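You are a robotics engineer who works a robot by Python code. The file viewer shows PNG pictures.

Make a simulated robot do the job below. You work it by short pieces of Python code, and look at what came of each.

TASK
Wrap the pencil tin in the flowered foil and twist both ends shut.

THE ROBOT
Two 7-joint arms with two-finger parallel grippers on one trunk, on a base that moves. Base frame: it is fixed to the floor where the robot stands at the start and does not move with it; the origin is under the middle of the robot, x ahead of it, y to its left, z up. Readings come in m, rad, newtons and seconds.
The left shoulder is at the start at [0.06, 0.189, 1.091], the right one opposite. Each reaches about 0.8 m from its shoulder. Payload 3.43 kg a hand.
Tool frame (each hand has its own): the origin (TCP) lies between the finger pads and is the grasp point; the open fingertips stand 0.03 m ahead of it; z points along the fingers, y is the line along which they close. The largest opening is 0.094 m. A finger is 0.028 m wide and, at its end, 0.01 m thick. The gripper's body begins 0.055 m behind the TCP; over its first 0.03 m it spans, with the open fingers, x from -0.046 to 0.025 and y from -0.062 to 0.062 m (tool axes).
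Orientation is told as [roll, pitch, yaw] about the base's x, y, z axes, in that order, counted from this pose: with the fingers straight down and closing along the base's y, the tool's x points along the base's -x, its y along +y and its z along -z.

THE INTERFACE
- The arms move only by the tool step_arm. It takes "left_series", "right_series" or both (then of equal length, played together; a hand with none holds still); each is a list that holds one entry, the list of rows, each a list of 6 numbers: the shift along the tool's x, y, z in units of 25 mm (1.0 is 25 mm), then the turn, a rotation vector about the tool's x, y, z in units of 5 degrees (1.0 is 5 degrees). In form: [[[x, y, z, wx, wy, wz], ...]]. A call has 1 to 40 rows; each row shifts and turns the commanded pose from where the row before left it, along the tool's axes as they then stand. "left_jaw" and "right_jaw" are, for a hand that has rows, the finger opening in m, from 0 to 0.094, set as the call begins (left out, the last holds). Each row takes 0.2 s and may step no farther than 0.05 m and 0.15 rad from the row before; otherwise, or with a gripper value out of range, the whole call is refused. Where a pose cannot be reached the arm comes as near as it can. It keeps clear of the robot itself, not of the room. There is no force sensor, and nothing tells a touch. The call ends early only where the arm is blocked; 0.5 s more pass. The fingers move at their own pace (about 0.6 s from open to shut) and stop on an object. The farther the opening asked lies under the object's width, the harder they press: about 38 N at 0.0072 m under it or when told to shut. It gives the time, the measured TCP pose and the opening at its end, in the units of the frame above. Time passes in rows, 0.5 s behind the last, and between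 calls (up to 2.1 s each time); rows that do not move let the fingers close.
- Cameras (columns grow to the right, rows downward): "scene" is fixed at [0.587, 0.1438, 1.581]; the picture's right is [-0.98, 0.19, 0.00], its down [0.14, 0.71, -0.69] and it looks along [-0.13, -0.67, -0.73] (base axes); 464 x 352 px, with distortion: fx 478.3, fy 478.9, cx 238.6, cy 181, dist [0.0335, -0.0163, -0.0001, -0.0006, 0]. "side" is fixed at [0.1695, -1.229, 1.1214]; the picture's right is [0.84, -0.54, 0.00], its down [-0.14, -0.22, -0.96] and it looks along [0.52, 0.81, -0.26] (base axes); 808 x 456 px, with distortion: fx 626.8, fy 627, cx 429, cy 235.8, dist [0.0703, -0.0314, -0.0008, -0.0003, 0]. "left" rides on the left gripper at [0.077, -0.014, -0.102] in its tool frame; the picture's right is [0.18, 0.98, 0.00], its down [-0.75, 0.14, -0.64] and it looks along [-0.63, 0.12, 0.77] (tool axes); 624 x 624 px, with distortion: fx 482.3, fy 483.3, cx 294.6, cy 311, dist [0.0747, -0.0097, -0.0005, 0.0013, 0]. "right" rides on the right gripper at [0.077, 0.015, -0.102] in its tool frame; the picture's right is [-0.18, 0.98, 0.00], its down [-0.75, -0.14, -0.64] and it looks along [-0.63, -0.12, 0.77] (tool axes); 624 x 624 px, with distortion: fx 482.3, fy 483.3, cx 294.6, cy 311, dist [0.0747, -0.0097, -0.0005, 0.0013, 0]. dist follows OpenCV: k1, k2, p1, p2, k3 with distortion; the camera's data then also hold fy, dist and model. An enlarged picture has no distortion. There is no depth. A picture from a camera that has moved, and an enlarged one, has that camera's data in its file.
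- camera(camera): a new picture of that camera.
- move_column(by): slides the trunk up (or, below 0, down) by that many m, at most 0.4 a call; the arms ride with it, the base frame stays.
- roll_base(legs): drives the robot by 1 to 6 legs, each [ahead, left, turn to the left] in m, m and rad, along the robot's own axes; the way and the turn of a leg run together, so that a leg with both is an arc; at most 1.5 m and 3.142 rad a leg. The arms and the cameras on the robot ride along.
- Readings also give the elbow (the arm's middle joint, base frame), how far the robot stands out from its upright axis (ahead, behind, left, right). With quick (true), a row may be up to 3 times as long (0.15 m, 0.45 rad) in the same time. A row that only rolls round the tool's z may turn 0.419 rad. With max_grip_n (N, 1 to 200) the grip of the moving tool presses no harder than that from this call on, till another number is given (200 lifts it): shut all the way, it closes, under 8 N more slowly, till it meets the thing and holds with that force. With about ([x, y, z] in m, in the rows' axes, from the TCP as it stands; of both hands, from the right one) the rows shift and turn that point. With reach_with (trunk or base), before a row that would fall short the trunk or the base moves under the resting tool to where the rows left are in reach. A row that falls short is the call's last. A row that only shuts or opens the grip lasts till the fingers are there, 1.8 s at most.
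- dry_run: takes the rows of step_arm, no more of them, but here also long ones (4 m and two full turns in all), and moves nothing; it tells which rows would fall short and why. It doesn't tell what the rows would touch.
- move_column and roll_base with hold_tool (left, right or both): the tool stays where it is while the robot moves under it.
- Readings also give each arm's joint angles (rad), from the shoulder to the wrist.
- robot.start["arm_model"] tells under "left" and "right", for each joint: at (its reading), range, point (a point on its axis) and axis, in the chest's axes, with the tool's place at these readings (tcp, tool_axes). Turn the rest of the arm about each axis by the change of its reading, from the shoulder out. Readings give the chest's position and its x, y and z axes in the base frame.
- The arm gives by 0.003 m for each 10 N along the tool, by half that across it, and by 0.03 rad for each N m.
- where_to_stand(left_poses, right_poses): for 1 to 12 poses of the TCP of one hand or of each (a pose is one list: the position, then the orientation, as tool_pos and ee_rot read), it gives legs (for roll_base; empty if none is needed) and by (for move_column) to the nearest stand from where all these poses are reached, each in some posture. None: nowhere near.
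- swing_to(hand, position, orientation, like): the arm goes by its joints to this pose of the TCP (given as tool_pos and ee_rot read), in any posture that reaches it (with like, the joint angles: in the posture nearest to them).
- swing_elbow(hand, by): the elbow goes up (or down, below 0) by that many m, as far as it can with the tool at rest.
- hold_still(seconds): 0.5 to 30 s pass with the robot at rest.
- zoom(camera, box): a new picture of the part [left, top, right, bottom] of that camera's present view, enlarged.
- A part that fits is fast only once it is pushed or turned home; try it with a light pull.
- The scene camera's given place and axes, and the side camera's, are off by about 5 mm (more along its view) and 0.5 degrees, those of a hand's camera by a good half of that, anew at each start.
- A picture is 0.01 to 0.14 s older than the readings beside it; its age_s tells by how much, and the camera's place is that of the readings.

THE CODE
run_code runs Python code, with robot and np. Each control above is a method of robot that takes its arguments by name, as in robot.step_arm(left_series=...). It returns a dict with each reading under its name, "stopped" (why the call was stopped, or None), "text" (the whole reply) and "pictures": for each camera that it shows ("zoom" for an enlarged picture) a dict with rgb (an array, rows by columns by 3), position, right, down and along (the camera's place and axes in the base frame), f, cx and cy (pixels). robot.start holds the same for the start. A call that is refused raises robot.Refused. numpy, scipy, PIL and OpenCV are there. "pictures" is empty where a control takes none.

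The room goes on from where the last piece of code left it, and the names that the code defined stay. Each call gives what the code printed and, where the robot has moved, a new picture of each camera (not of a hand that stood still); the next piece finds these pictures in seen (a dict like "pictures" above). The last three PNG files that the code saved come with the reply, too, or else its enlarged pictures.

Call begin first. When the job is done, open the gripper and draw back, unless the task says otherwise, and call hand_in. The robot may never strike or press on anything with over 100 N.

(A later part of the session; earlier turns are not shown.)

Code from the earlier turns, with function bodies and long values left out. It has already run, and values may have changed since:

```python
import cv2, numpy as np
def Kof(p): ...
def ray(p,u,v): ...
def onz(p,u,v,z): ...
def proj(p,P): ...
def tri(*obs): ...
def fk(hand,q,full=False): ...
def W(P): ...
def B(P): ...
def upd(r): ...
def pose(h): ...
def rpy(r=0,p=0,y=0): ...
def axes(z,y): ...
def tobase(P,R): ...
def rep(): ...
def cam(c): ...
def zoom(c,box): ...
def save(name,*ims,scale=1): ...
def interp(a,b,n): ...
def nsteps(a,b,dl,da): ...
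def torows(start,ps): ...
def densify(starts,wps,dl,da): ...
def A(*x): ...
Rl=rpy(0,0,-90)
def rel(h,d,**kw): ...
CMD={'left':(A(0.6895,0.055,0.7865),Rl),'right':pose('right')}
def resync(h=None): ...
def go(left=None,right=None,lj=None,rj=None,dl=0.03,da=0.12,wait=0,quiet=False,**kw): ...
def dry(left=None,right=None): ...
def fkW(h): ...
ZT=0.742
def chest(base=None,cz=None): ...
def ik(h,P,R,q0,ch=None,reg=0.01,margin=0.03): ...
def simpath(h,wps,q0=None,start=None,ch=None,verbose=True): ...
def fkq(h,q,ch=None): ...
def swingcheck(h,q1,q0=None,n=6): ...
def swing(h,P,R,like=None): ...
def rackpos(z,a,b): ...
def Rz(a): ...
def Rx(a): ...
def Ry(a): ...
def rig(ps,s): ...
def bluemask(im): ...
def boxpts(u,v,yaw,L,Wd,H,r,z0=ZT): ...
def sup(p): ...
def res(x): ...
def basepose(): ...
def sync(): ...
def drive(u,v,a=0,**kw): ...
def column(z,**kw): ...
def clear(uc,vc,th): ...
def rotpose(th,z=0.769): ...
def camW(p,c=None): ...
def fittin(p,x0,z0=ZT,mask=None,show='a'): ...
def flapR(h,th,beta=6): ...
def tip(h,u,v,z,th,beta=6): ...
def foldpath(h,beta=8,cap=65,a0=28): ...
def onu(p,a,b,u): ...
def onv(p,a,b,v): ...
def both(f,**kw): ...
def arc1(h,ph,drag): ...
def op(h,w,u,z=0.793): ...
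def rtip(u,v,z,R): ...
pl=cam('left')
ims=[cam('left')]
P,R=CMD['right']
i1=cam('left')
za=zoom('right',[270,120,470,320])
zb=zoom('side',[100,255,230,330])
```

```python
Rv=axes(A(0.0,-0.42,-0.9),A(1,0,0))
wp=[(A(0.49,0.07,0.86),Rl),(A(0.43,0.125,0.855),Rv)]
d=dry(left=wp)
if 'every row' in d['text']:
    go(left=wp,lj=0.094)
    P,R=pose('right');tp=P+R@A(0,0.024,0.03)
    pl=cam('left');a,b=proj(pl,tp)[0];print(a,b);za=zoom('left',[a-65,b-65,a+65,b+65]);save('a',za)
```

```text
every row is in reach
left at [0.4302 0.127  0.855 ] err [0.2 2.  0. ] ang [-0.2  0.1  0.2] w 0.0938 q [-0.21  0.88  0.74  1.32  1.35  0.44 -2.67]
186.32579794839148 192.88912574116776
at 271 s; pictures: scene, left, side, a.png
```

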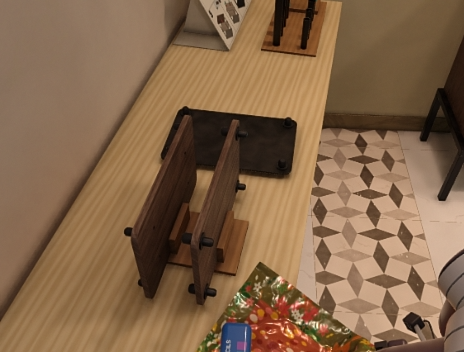

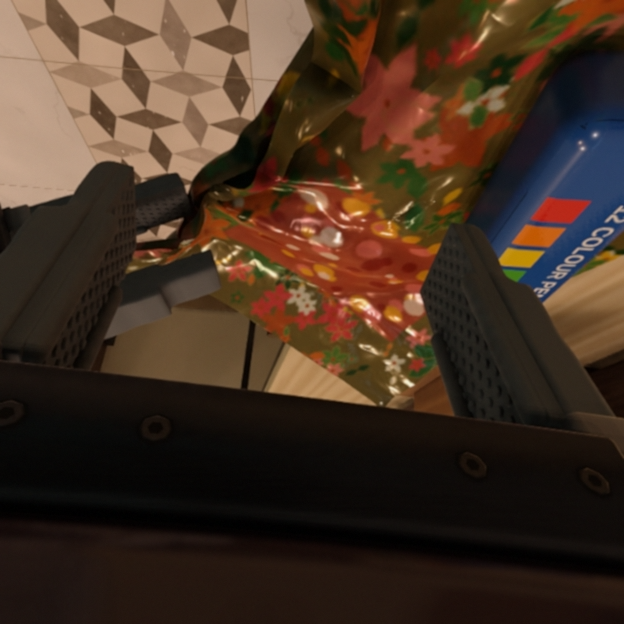

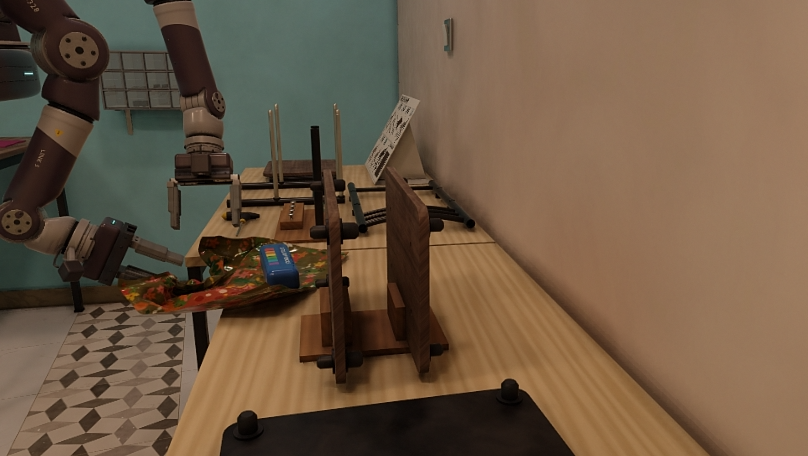

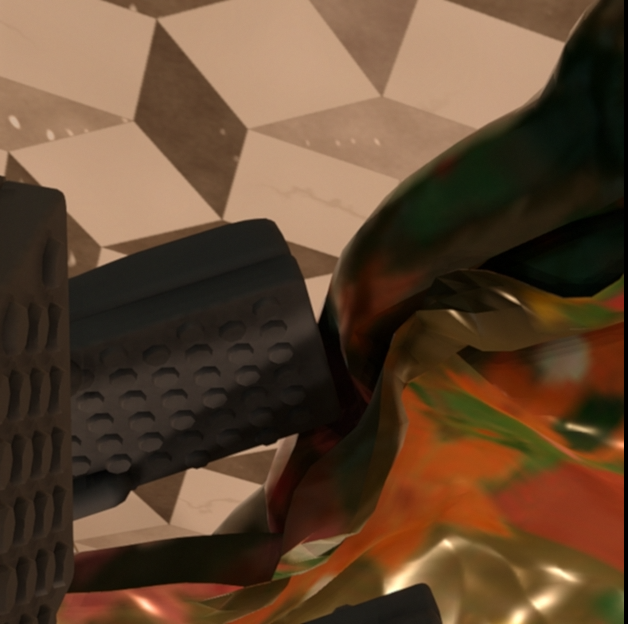

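```python
SN=A(0.011,0.021,0.03)
P,R=CMD['right'];snag=P+R@SN;print(snag)
def rsn(p,R): return (np.array(p)-R@SN,R)
go(left=[(A(0.48,0.07,0.86),Rl),(A(0.497,0.035,0.80),Rl)],lj=0.0,quiet=True,wait=3)
go(left=[(A(0.497,0.035,0.768),Rl)],dl=0.006)
Ry1=axes(A(0.42,0.89,-0.17),A(0,0,-1))
wp=[rsn(snag+A(-0.004,0,0),Rk) for _,Rk in interp((P,R),(P,Ry1),8)]
d=dry(right=wp)
if 'every row' in d['text']:
    go(right=wp,da=0.07);print(fkW('right')[0]-CMD['right'][0])
    for s in(0.008,0.012,0.016):
        go(right=rsn(snag+A(-s,-0.15*s,0),Ry1),dl=0.004,wait=2,quiet=True);print(s,((fkW('right')[0]-CMD['right'][0])*1000).round(1))
zb=zoom('side',[100,220,300,340]);save('b',zb)
```

```text
[0.3825 0.009  0.7526]
!! left hand out of reach, approached as far as the arm can row 6 (row 6: the arm would meet the other arm; short by 0.003 m and 0.0 rad)
left at [0.4968 0.0349 0.7711] err [-0.2 -0.1  3.1] ang [ 0.3 -0.2  0.1] w 0.0 q [-0.54  1.68 -0.07  0.94 -0.01  0.59 -1.02]
Traceback (most recent call last):
  File "code71", line 6, in <module>
    go(left=[(A(0.497,0.035,0.768),Rl)],dl=0.006)
    ~~^^^^^^^^^^^^^^^^^^^^^^^^^^^^^^^^^^^^^^^^^^^
  File "code13", line 26, in go
    if bad: raise RuntimeError('move fell short')
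            ^^^^^^^^^^^^^^^^^^^^^^^^^^^^^^^^^^^^^
RuntimeError: move fell short
at 275 s; pictures: scene, left, side
```

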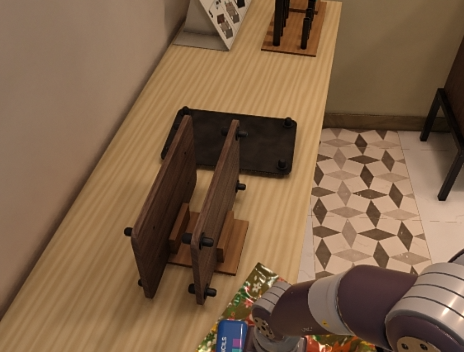

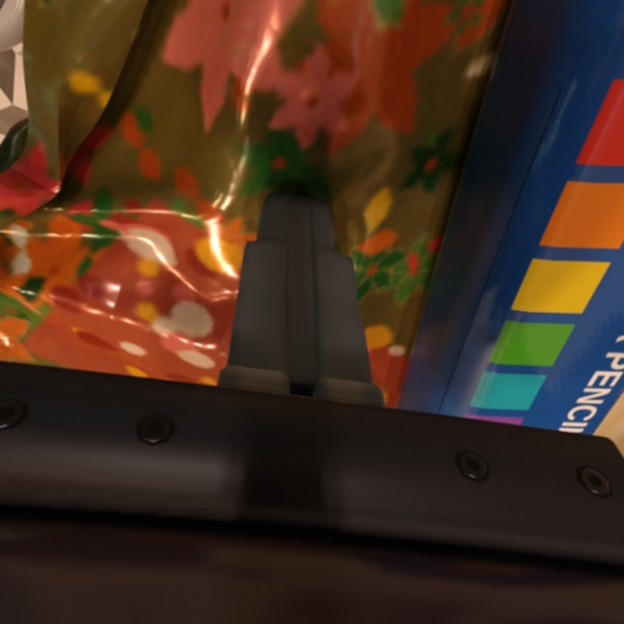

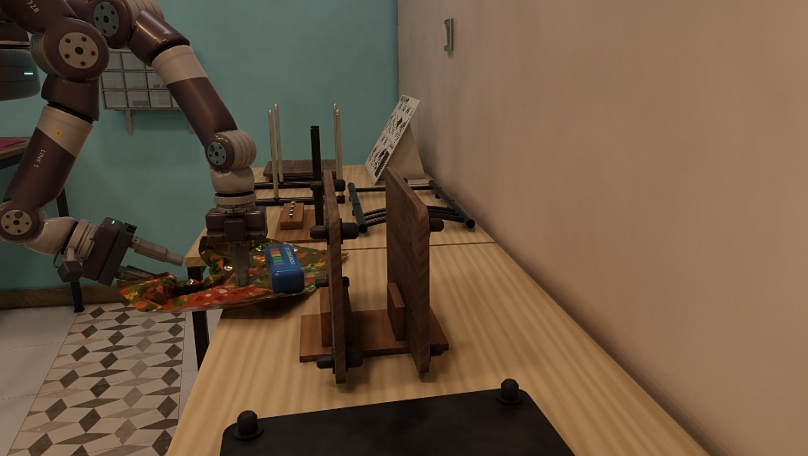

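```python
Ry1=axes(A(0.42,0.89,-0.17),A(0,0,-1))
wp=[rsn(snag,Rk) for _,Rk in interp((P,R),(P,Ry1),8)]
d=dry(right=wp)
if 'every row' in d['text']:
    go(right=wp,da=0.07);e0=fkW('right')[0]-CMD['right'][0];print(e0)
    go(left=[(A(0.497,0.035,0.768),Rl)],dl=0.006);print(fkW('left')[0])
    for s in(0.005,0.010,0.014):
        go(right=rsn(snag+A(-s,-0.15*s,0),Ry1),dl=0.004,wait=2,quiet=True);print(s,((fkW('right')[0]-CMD['right'][0]-e0)*1000).round(1))
zb=zoom('side',[100,220,300,340]);save('b',zb)
```

```text
every row is in reach
right at [ 0.3631 -0.0076  0.7786] err [1.6 2.2 0.2] ang [-0.1  0.2 -0.2] w 0.0374 q [ 0.46  1.65  0.75  0.91 -1.56 -1.4  -1.74]
[ 0.0013  0.001  -0.001 ]
left at [0.4977 0.035  0.7711] err [ 0.7 -0.   3.1] ang [-0.3  0.2 -0. ] w 0.0 q [-0.53  1.69 -0.07  0.92  0.01  0.6  -1.04]
[0.4969 0.0351 0.7719]
0.005 [0.1 0.1 1.7]
0.01 [0.4 0.8 1.4]
0.014 [-0.2  0.6  1.6]
at 283 s; pictures: scene, right, side, b.png
```

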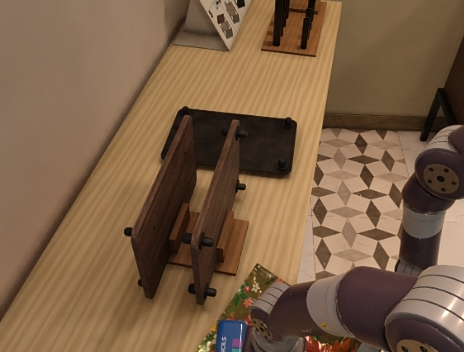

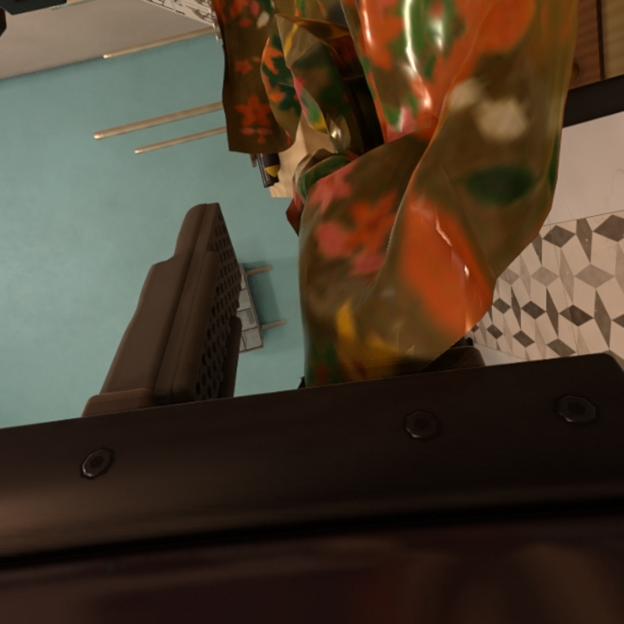

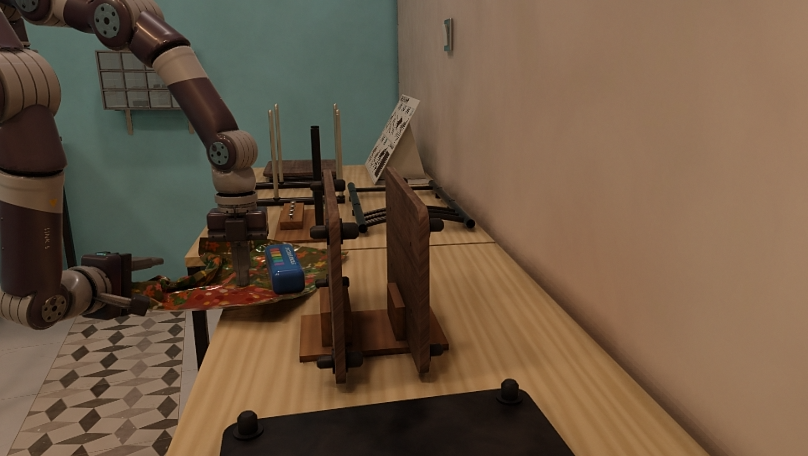

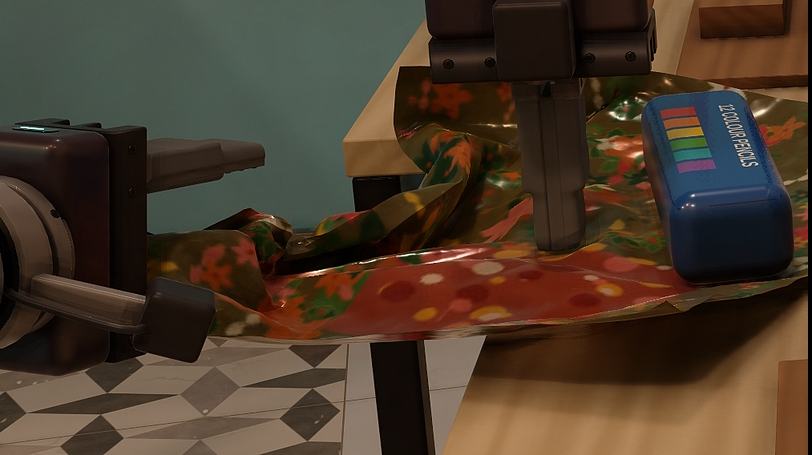

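```python
for s in(0.018,0.022,0.026,0.030,0.036):
    go(right=rsn(snag+A(-s,-0.15*s,0),Ry1),dl=0.004,wait=1,quiet=True);e=(fkW('right')[0]-CMD['right'][0]-e0)*1000;print(s,e.round(1),fkW('left')[0])
    if e[0]>2.5:break
zb=zoom('side',[100,220,300,340]);save('b',zb,cam('left'))
```

```text
0.018 [1.  0.6 1.1] [0.4978 0.0345 0.7727]
right at [ 0.3444 -0.0115  0.7775] err [ 4.9  1.6 -0.9] ang [-0.  -0.4  0. ] w 0.0374 q [ 0.51  1.65  0.78  0.92 -1.6  -1.39 -1.79]
0.022 [2.8 0.9 1.3] [0.4967 0.034  0.7722]
at 285 s; pictures: scene, right, side, b.png
```

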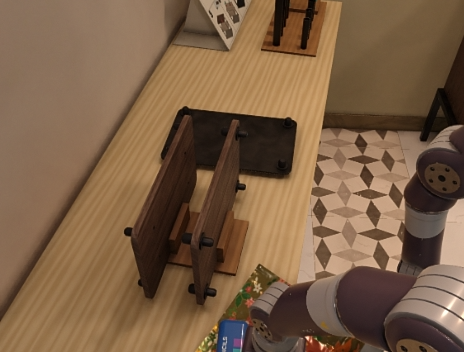

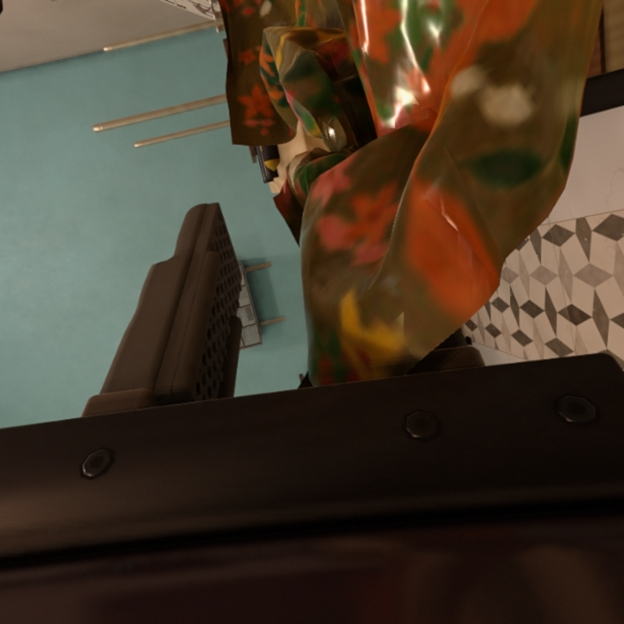

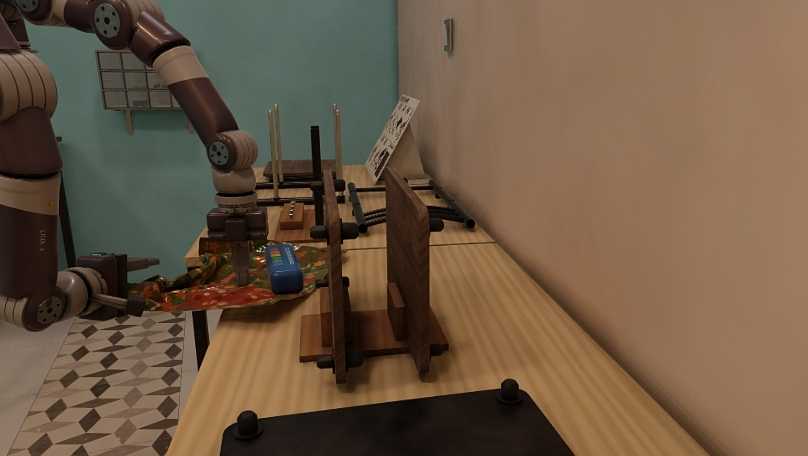

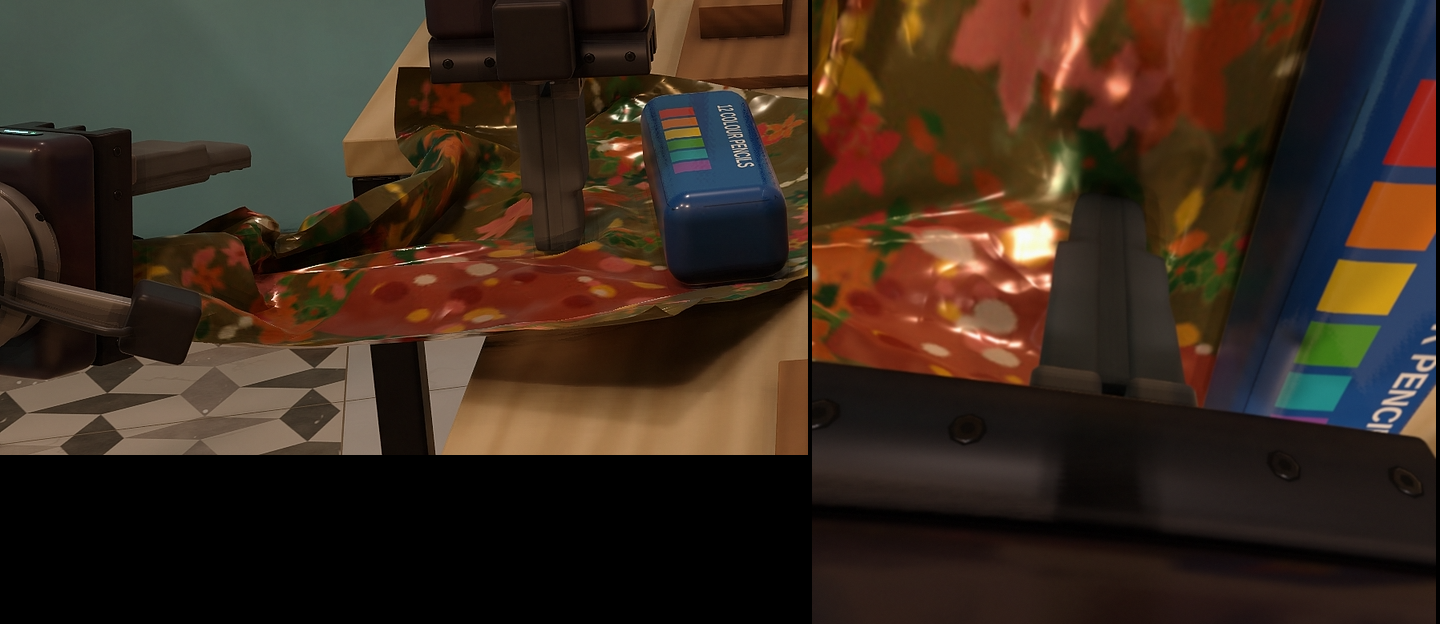

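```python
def lag(): return (fkW('right')[0]-CMD['right'][0]-e0)*1000
upd(robot.hold_still(seconds=6));print('after wait',lag().round(1),fkW('left')[0])
s=0.022
for roll in(12,24,36,48):
    Rk=Ry1@Rz(roll)
    go(right=rsn(snag+A(-s,-0.15*s,0),Rk),da=0.07,quiet=True);e=lag();print(roll,s,e.round(1),fkW('left')[0])
    s+=float(np.clip((2.8-e[0])/1000,-0.004,0.003))
zb=zoom('side',[100,220,300,340]);save('b',zb)
```

```text
after wait [1.9 1.4 1.5] [0.4967 0.034  0.7722]
12 0.022 [2.1 0.8 1.3] [0.496  0.0344 0.7719]
right at [ 0.3525 -0.0156  0.7797] err [ 5.   1.3 -1.3] ang [ 0.4 -0.6 -0.5] w 0.0372 q [ 0.51  1.67  0.7   0.97 -1.6  -1.4  -1.37]
24 0.022739658998066525 [2.4 1.1 0.6] [0.4955 0.0344 0.7715]
right at [ 0.3577 -0.0163  0.7801] err [ 6.1  2.8 -0.7] ang [ 0.2 -0.5 -0.4] w 0.0369 q [ 0.51  1.68  0.67  0.99 -1.59 -1.4  -1.16]
36 0.023169181306126593 [3.3 1.4 0.7] [0.4959 0.034  0.7725]
48 0.02264936864422958 [2.4 0.7 0.4] [0.4955 0.0342 0.7724]
at 295 s; pictures: scene, right, side, b.png
```

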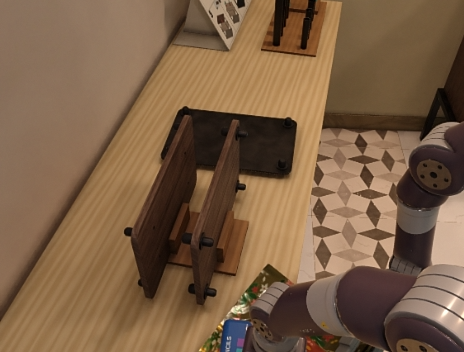

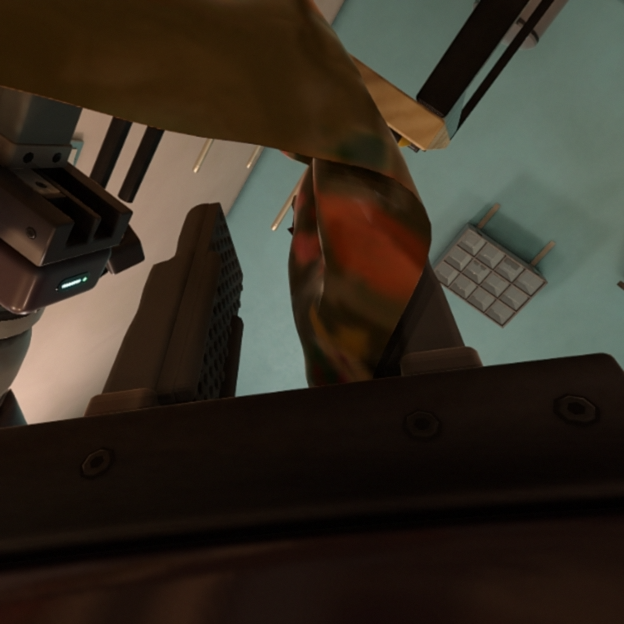

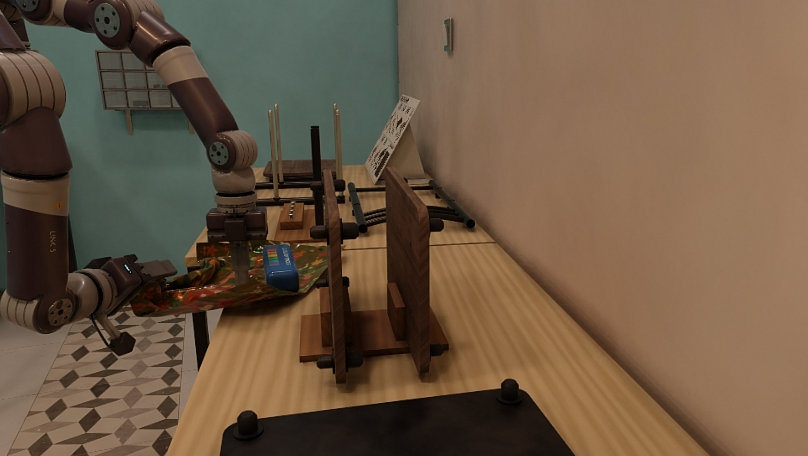

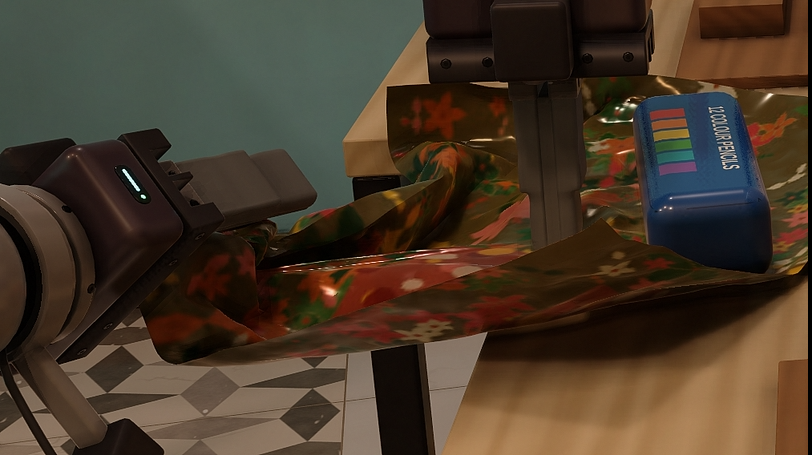

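```python
for roll in(30,12,-6,-22,-38,-54,-70):
    Rk=Ry1@Rz(roll)
    go(right=rsn(snag+A(-s,-0.15*s,0),Rk),da=0.08,quiet=True);e=lag();print(roll,round(s,4),e.round(1),fkW('left')[0])
    s+=float(np.clip((2.8-e[0])/1000,-0.004,0.003))
zb=zoom('side',[100,220,300,340]);save('b',zb)
```

```text
30 0.023 [1.2 1.6 1.2] [0.4948 0.0344 0.7716]
12 0.0246 [2.  0.7 0.9] [0.4956 0.0339 0.7724]
-6 0.0253 [0.1 1.4 1.7] [0.495  0.0343 0.773 ]
-22 0.028 [0.3 1.4 1.7] [0.495  0.0344 0.7729]
right at [ 0.3245 -0.0098  0.7643] err [ 3.9  1.8 -3. ] ang [ 0.2 -0.4 -0.1] w 0.0379 q [ 0.55  1.66  0.87  0.83 -1.64 -1.39 -2.46]
-38 0.0305 [1.8 1.7 1.1] [0.495  0.0344 0.7729]
-54 0.0315 [1.2 1.3 1.4] [0.4957 0.0339 0.7733]
-70 0.0331 [0.8 2.2 1.4] [0.4959 0.0351 0.7728]
at 304 s; pictures: scene, right, side, b.png
```

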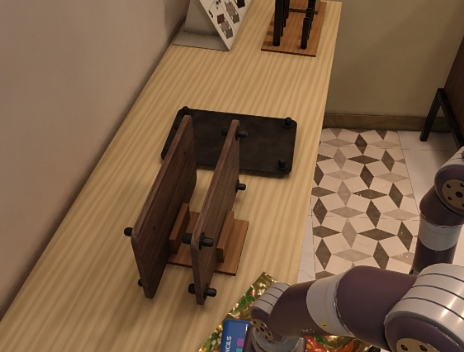

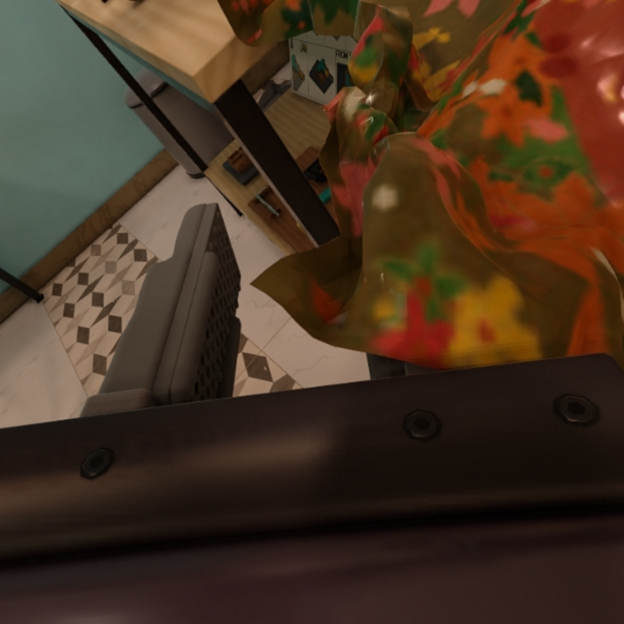

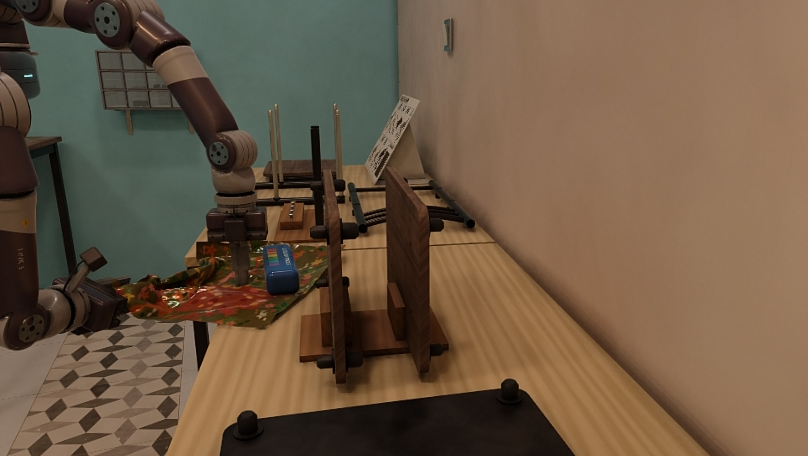

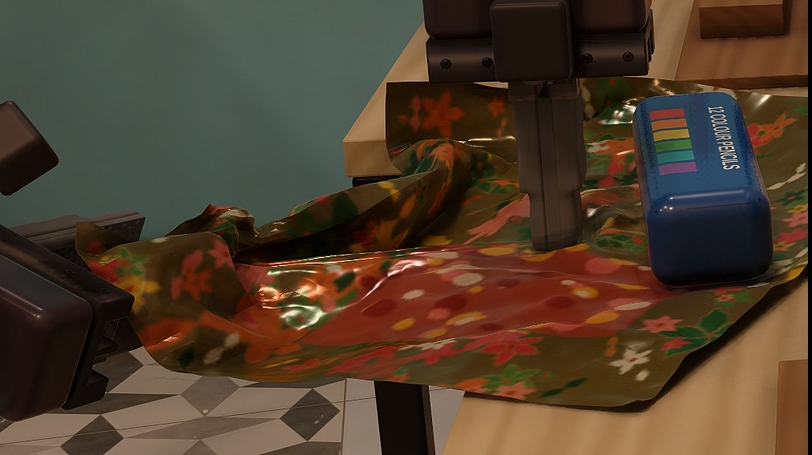

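```python
for k in range(7):
    s+=0.004
    go(right=rsn(snag+A(-s,-0.15*s,0),Rk),dl=0.004,quiet=True);e=lag();print(round(s,4),e.round(1),fkW('left')[0])
    if e[0]>3.5:break
zb=zoom('side',[60,220,300,360]);save('b',zb,cam('left'))
```

```text
0.0392 [-0.2  0.4  1.5] [0.496  0.0354 0.7723]
0.0432 [-0.3  1.2  1.6] [0.496  0.0355 0.7723]
0.0472 [-1.3  1.4  1.5] [0.4961 0.0355 0.7723]
0.0512 [-1.1  0.9  1.6] [0.496  0.0355 0.7723]
0.0552 [-1.5  1.3  1.1] [0.4963 0.0352 0.7725]
0.0592 [-1.2  2.2  1. ] [0.496  0.0354 0.7723]
0.0632 [-1.1  0.9  0.8] [0.4963 0.0353 0.7725]
at 310 s; pictures: scene, right, side, b.png
```

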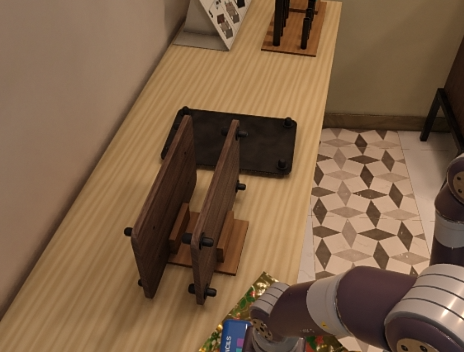

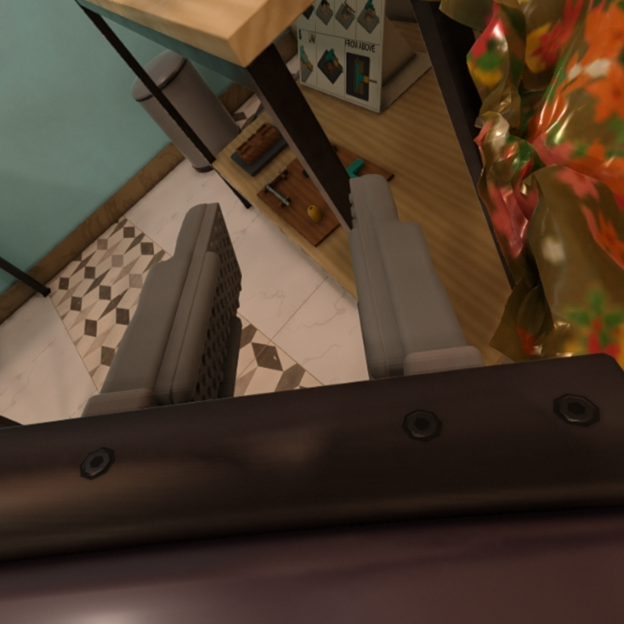

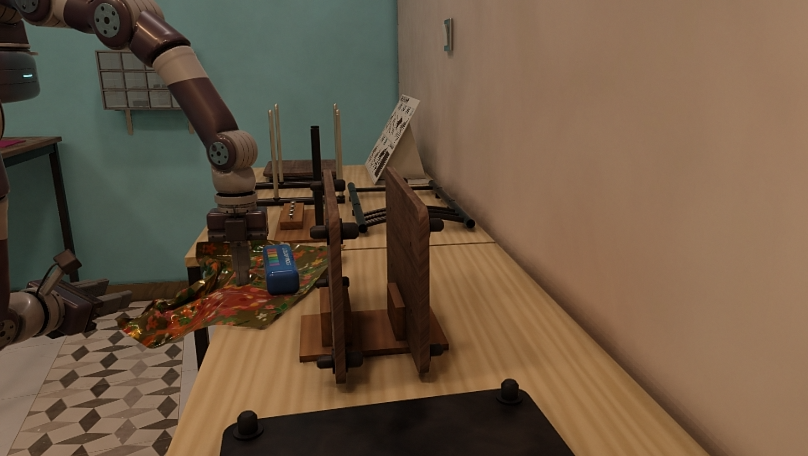

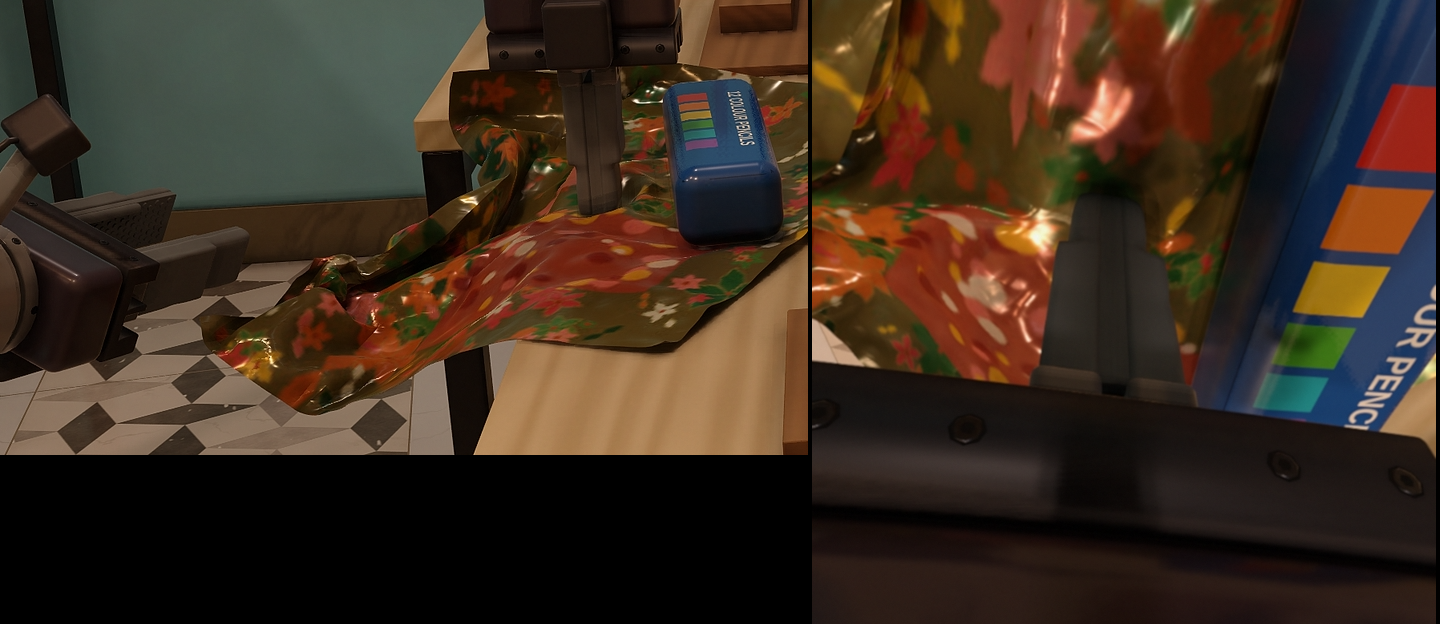

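```python
go(left=[(A(0.497,0.035,0.787),Rl)],dl=0.005,quiet=True);i1=cam('left')
go(left=[(A(0.497,0.04,0.81),Rl)],dl=0.008,quiet=True);i2=cam('left');save('a',i1,i2,scale=0.7)
P,R=CMD['right']
wp=[(P+A(-0.02,-0.06,0.04),R),(A(0.36,-0.18,0.93),rpy(0,-45,20))]
simpath('right',wp);d=dry(right=wp)
if 'every row' in d['text']: go(right=wp)
```

```text
[ 0.265 -0.078  0.795] q [ 1.01  1.44  1.15  0.7  -2.11 -1.32 -2.93] err 0.0
  [ 0.36 -0.18  0.93] q [-0.28 -0.05  1.63  1.77 -2.83  0.93 -2.97] err 0.1726
right hand would fall short: row 2 (row 2: joint 3, 7 at its end (1 is at the shoulder); short by 0.166 m and 2.653 rad; another posture of the arm reaches the last pose; with reach_with the robot looks for a place from which the rows are in reach)
at 312 s; pictures: scene, left, side, a.png
```

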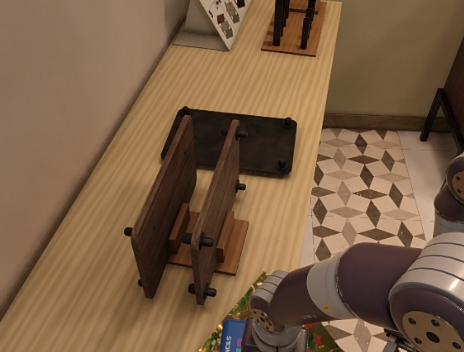

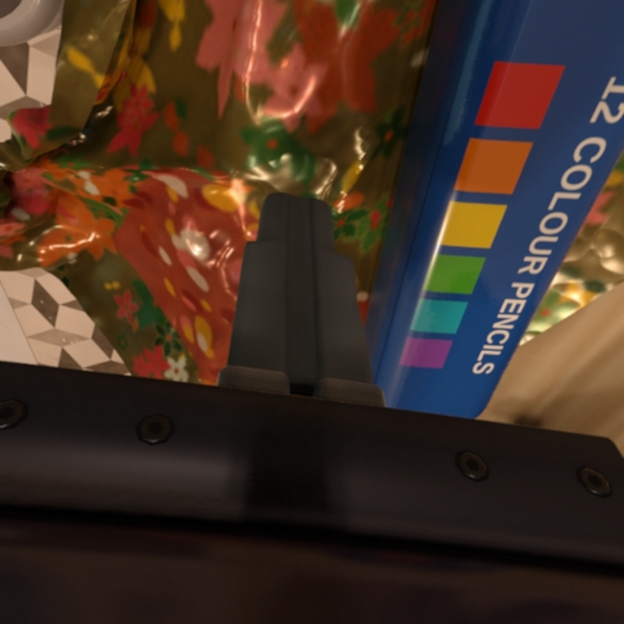

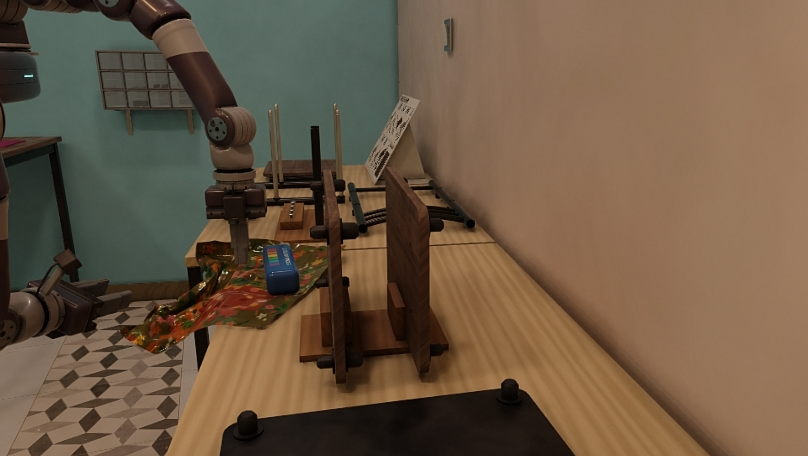

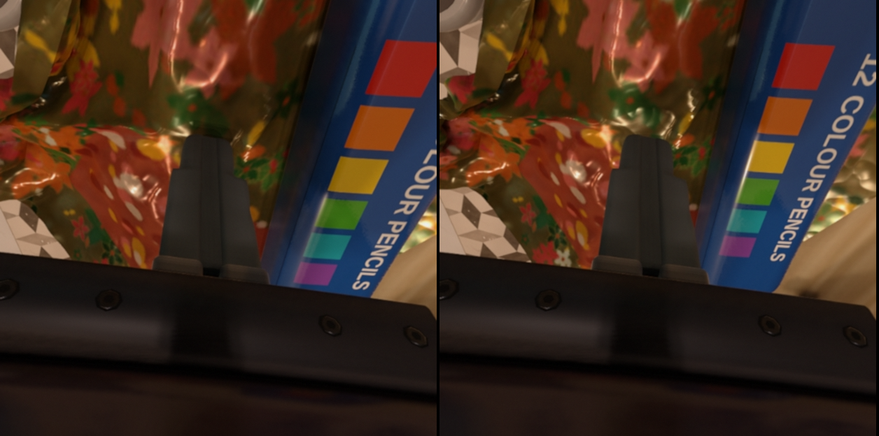

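```python
go(right=[(P+A(-0.01,-0.05,0.06),R),(P+A(0.02,-0.09,0.14),R@Rz(60))],quiet=True)
PARKR=(A(0.36,-0.22,1.08),rpy(0,0,0))
q1,e=ik('right',*PARKR,[0.4,0.2,0.4,2.0,0,0.5,-0.4]);swingcheck('right',q1,n=4);swing('right',*PARKR,like=q1)
go(left=[(A(0.49,0.05,0.95),Rl),(A(0.43,0.05,1.14),rpy(0,0,-5))],lj=0.094,max_grip_n=200)
def topview(p,z=ZT,u0=0.28,u1=0.80,v0=-0.22,v1=0.36,res=0.0008,grid=True):
    us=np.arange(u1,u0,-res);vs=np.arange(v1,v0,-res);U,V=np.meshgrid(us,vs,indexing='ij')
    px=proj(p,np.stack([U.ravel(),V.ravel(),np.full(U.size,z)],1)).reshape(*U.shape,2).astype(np.float32)
    im=cv2.remap(p['rgb'],px[...,0],px[...,1],cv2.INTER_LINEAR).copy()
    if grid:
        for u in np.arange(np.ceil(u0*20)/20,u1,0.05):
            y=int((u1-u)/res);cv2.line(im,(0,y),(14,y),(255,255,255),1);cv2.putText(im,f'{u:.2f}',(16,y+4),0,0.38,(255,255,255),1)
            for v in np.arange(np.ceil(v0*20)/20,v1,0.05): cv2.circle(im,(int((v1-v)/res),y),1,(0,255,255),-1)
        for v in np.arange(np.ceil(v0*20)/20,v1,0.05):
            x=int((v1-v)/res);cv2.line(im,(x,0),(x,10),(255,255,255),1);cv2.putText(im,f'{v:.2f}',(x-14,22),0,0.38,(255,255,255),1)
    return im
_cam=cam
def cam(c):
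    p=_cam(c)
    if c=='left': p['cx']-=5;p['cy']+=5
    return p
pl=cam('left');save('a',topview(pl))
```

```text
tip [ 0.32  -0.08   0.891] cam [ 0.356 -0.235  0.93 ] wrist [ 0.221 -0.289  0.931] elbow [ 0.23  -0.301  1.203]
  tip [ 0.419 -0.192  0.86 ] cam [ 0.409 -0.335  0.941] wrist [ 0.285 -0.311  1.013] elbow [ 0.264 -0.288  1.284]
  tip [ 0.45  -0.292  0.9  ] cam [ 0.384 -0.397  1.008] wrist [ 0.336 -0.302  1.105] elbow [ 0.276 -0.253  1.367]
  tip [ 0.416 -0.308  0.974] cam [ 0.314 -0.354  1.093] wrist [ 0.362 -0.268  1.199] elbow [ 0.26  -0.205  1.444]
  tip [ 0.36 -0.22  1.05] cam [ 0.26 -0.22  1.18] wrist [ 0.36  -0.22   1.285] elbow [ 0.215 -0.154  1.506]
right swung; err [ 1.6  0.3 -0.6] 0.1 q [ 0.43  0.15  0.59  1.9   0.    0.49 -0.43] None
left at [0.4315 0.0525 1.1399] err [ 1.5  2.5 -0.1] ang [-0.3 -0.  -0.1] w 0.0939 q [-0.58  0.6  -0.04  1.73  0.    0.84  0.49]
at 322 s; pictures: scene, right, left, side, a.png
```

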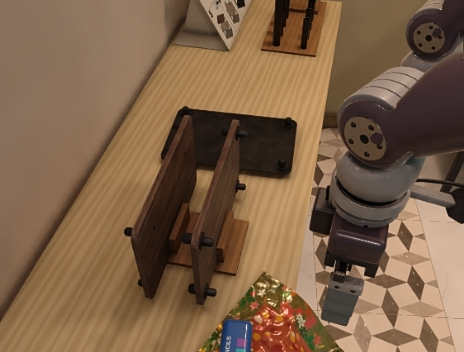

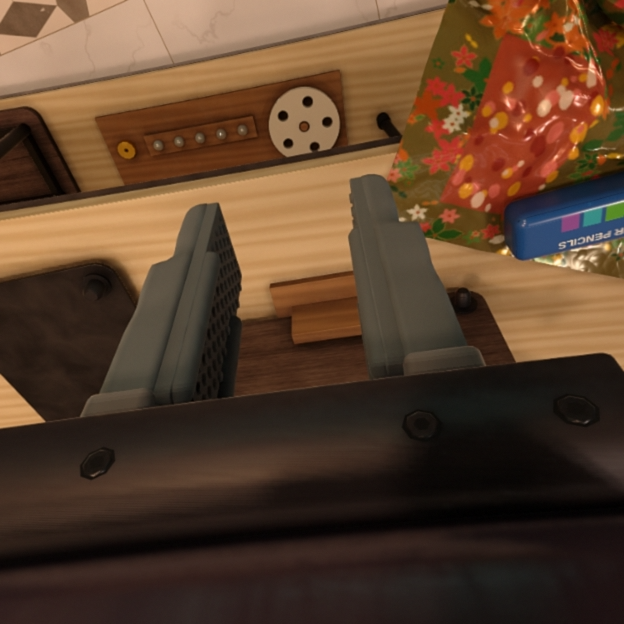

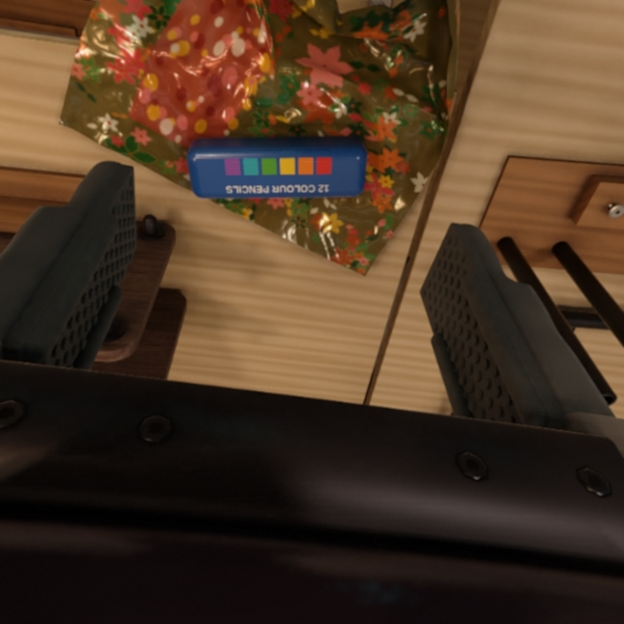

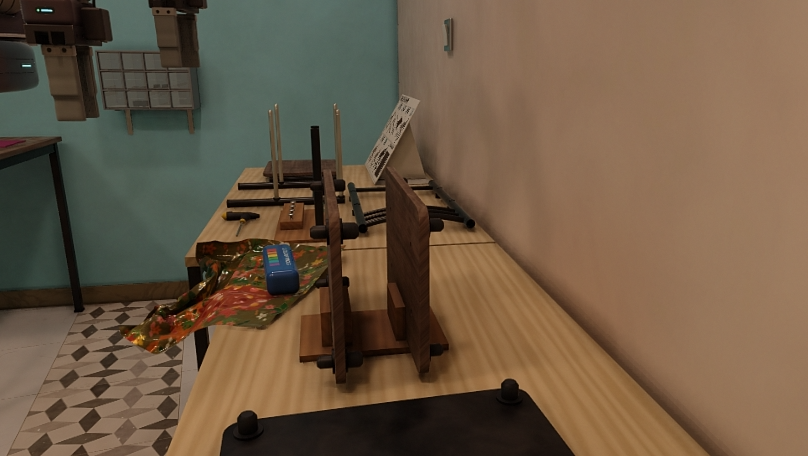

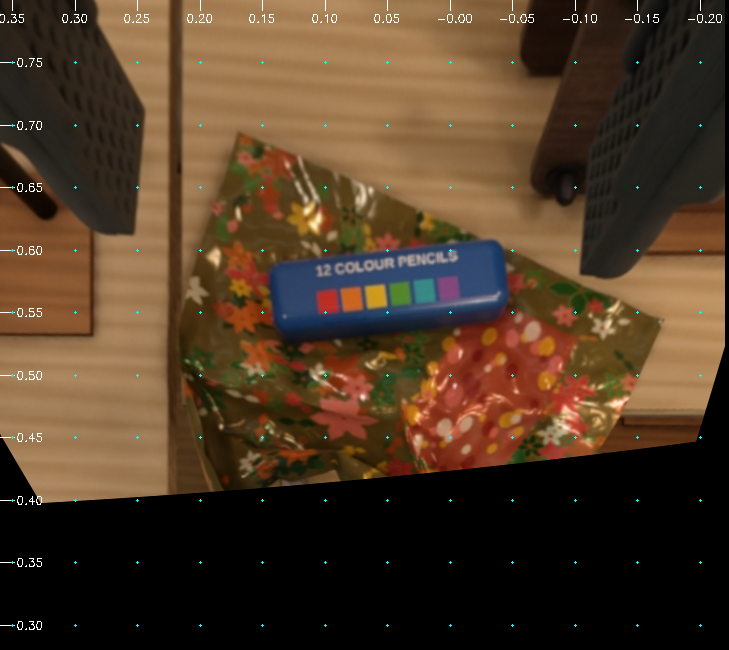

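```python
go(left=[(A(0.34,0.08,1.05),rpy(0,4,0))],quiet=True)
pl=cam('left');save('a',topview(pl,u0=0.25,u1=0.7));save('b',zoom('side',[100,215,340,365]))
```

```text
at 324 s; pictures: scene, left, side, a.png, b.png
```

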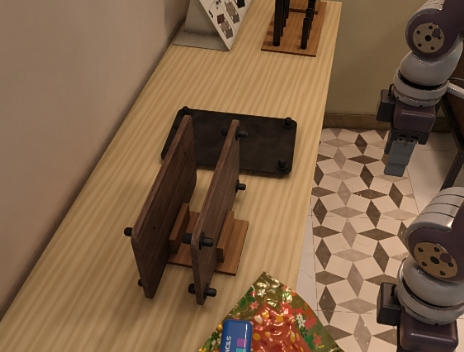

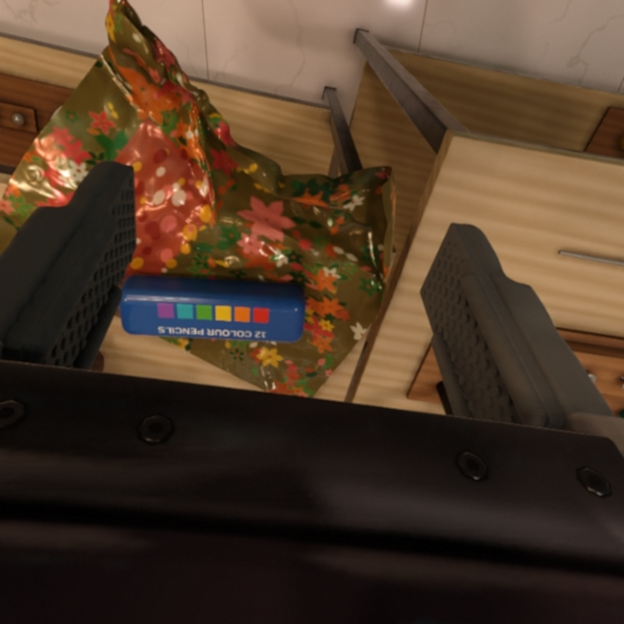

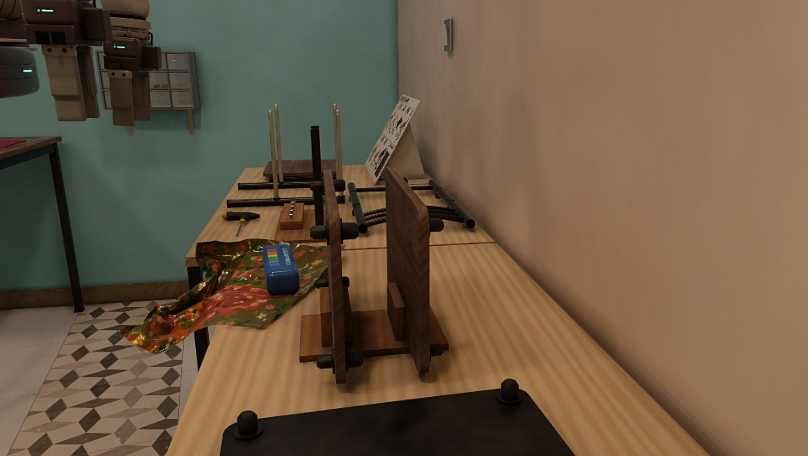

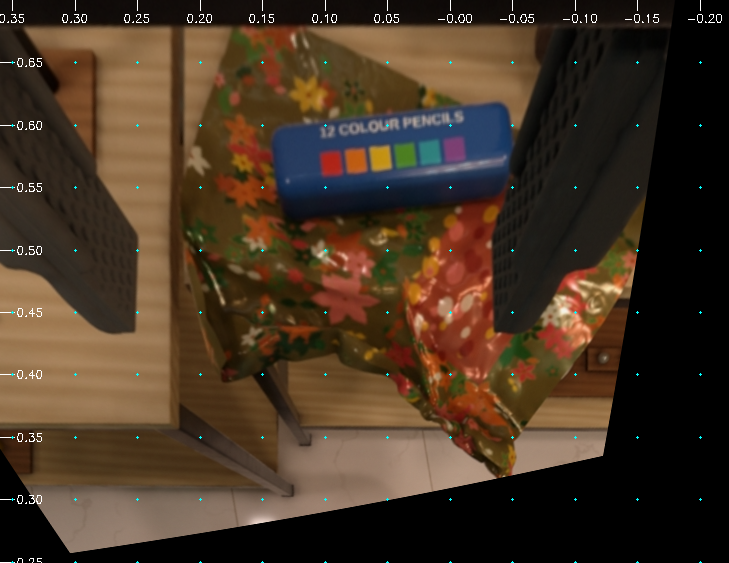

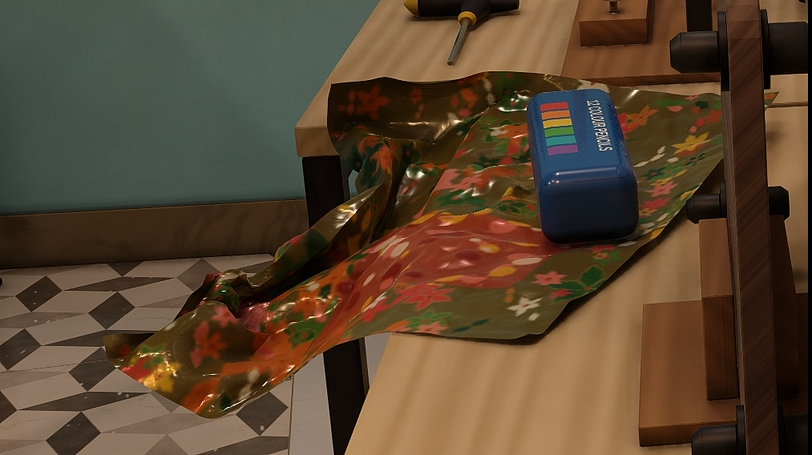

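```python
c0=A(0.485,0.06,0);h0=A(0.497,0.075,0)
def dragpose(du,dv,a,z=0.7695): return (c0+A(du,dv,z)+Rz(a)@(h0-c0),rpy(0,0,a))
go(left=[dragpose(0,0,0,0.88),dragpose(0,0,0,0.79)],quiet=True)
wp=[dragpose(0,0,0),dragpose(0.015,0.018,4),dragpose(0.04,0.03,11),dragpose(0.07,0.035,19),dragpose(0.115,0.035,24)]
d=dry(left=wp)
if 'every row' in d['text']:
    go(left=wp,dl=0.006,da=0.04)
    go(left=[dragpose(0.115,0.035,24,0.79)],dl=0.006,quiet=True)
save('b',zoom('side',[160,205,400,345]))
```

```text
left hand would fall short: row 5 (row 5: the arm is stretched; short by 0.038 m and 0.07 rad; the last pose is in reach with the trunk moved by -0.15 m; with reach_with the robot looks for a place from which the rows are in reach)
at 326 s; pictures: scene, left, side, b.png
```

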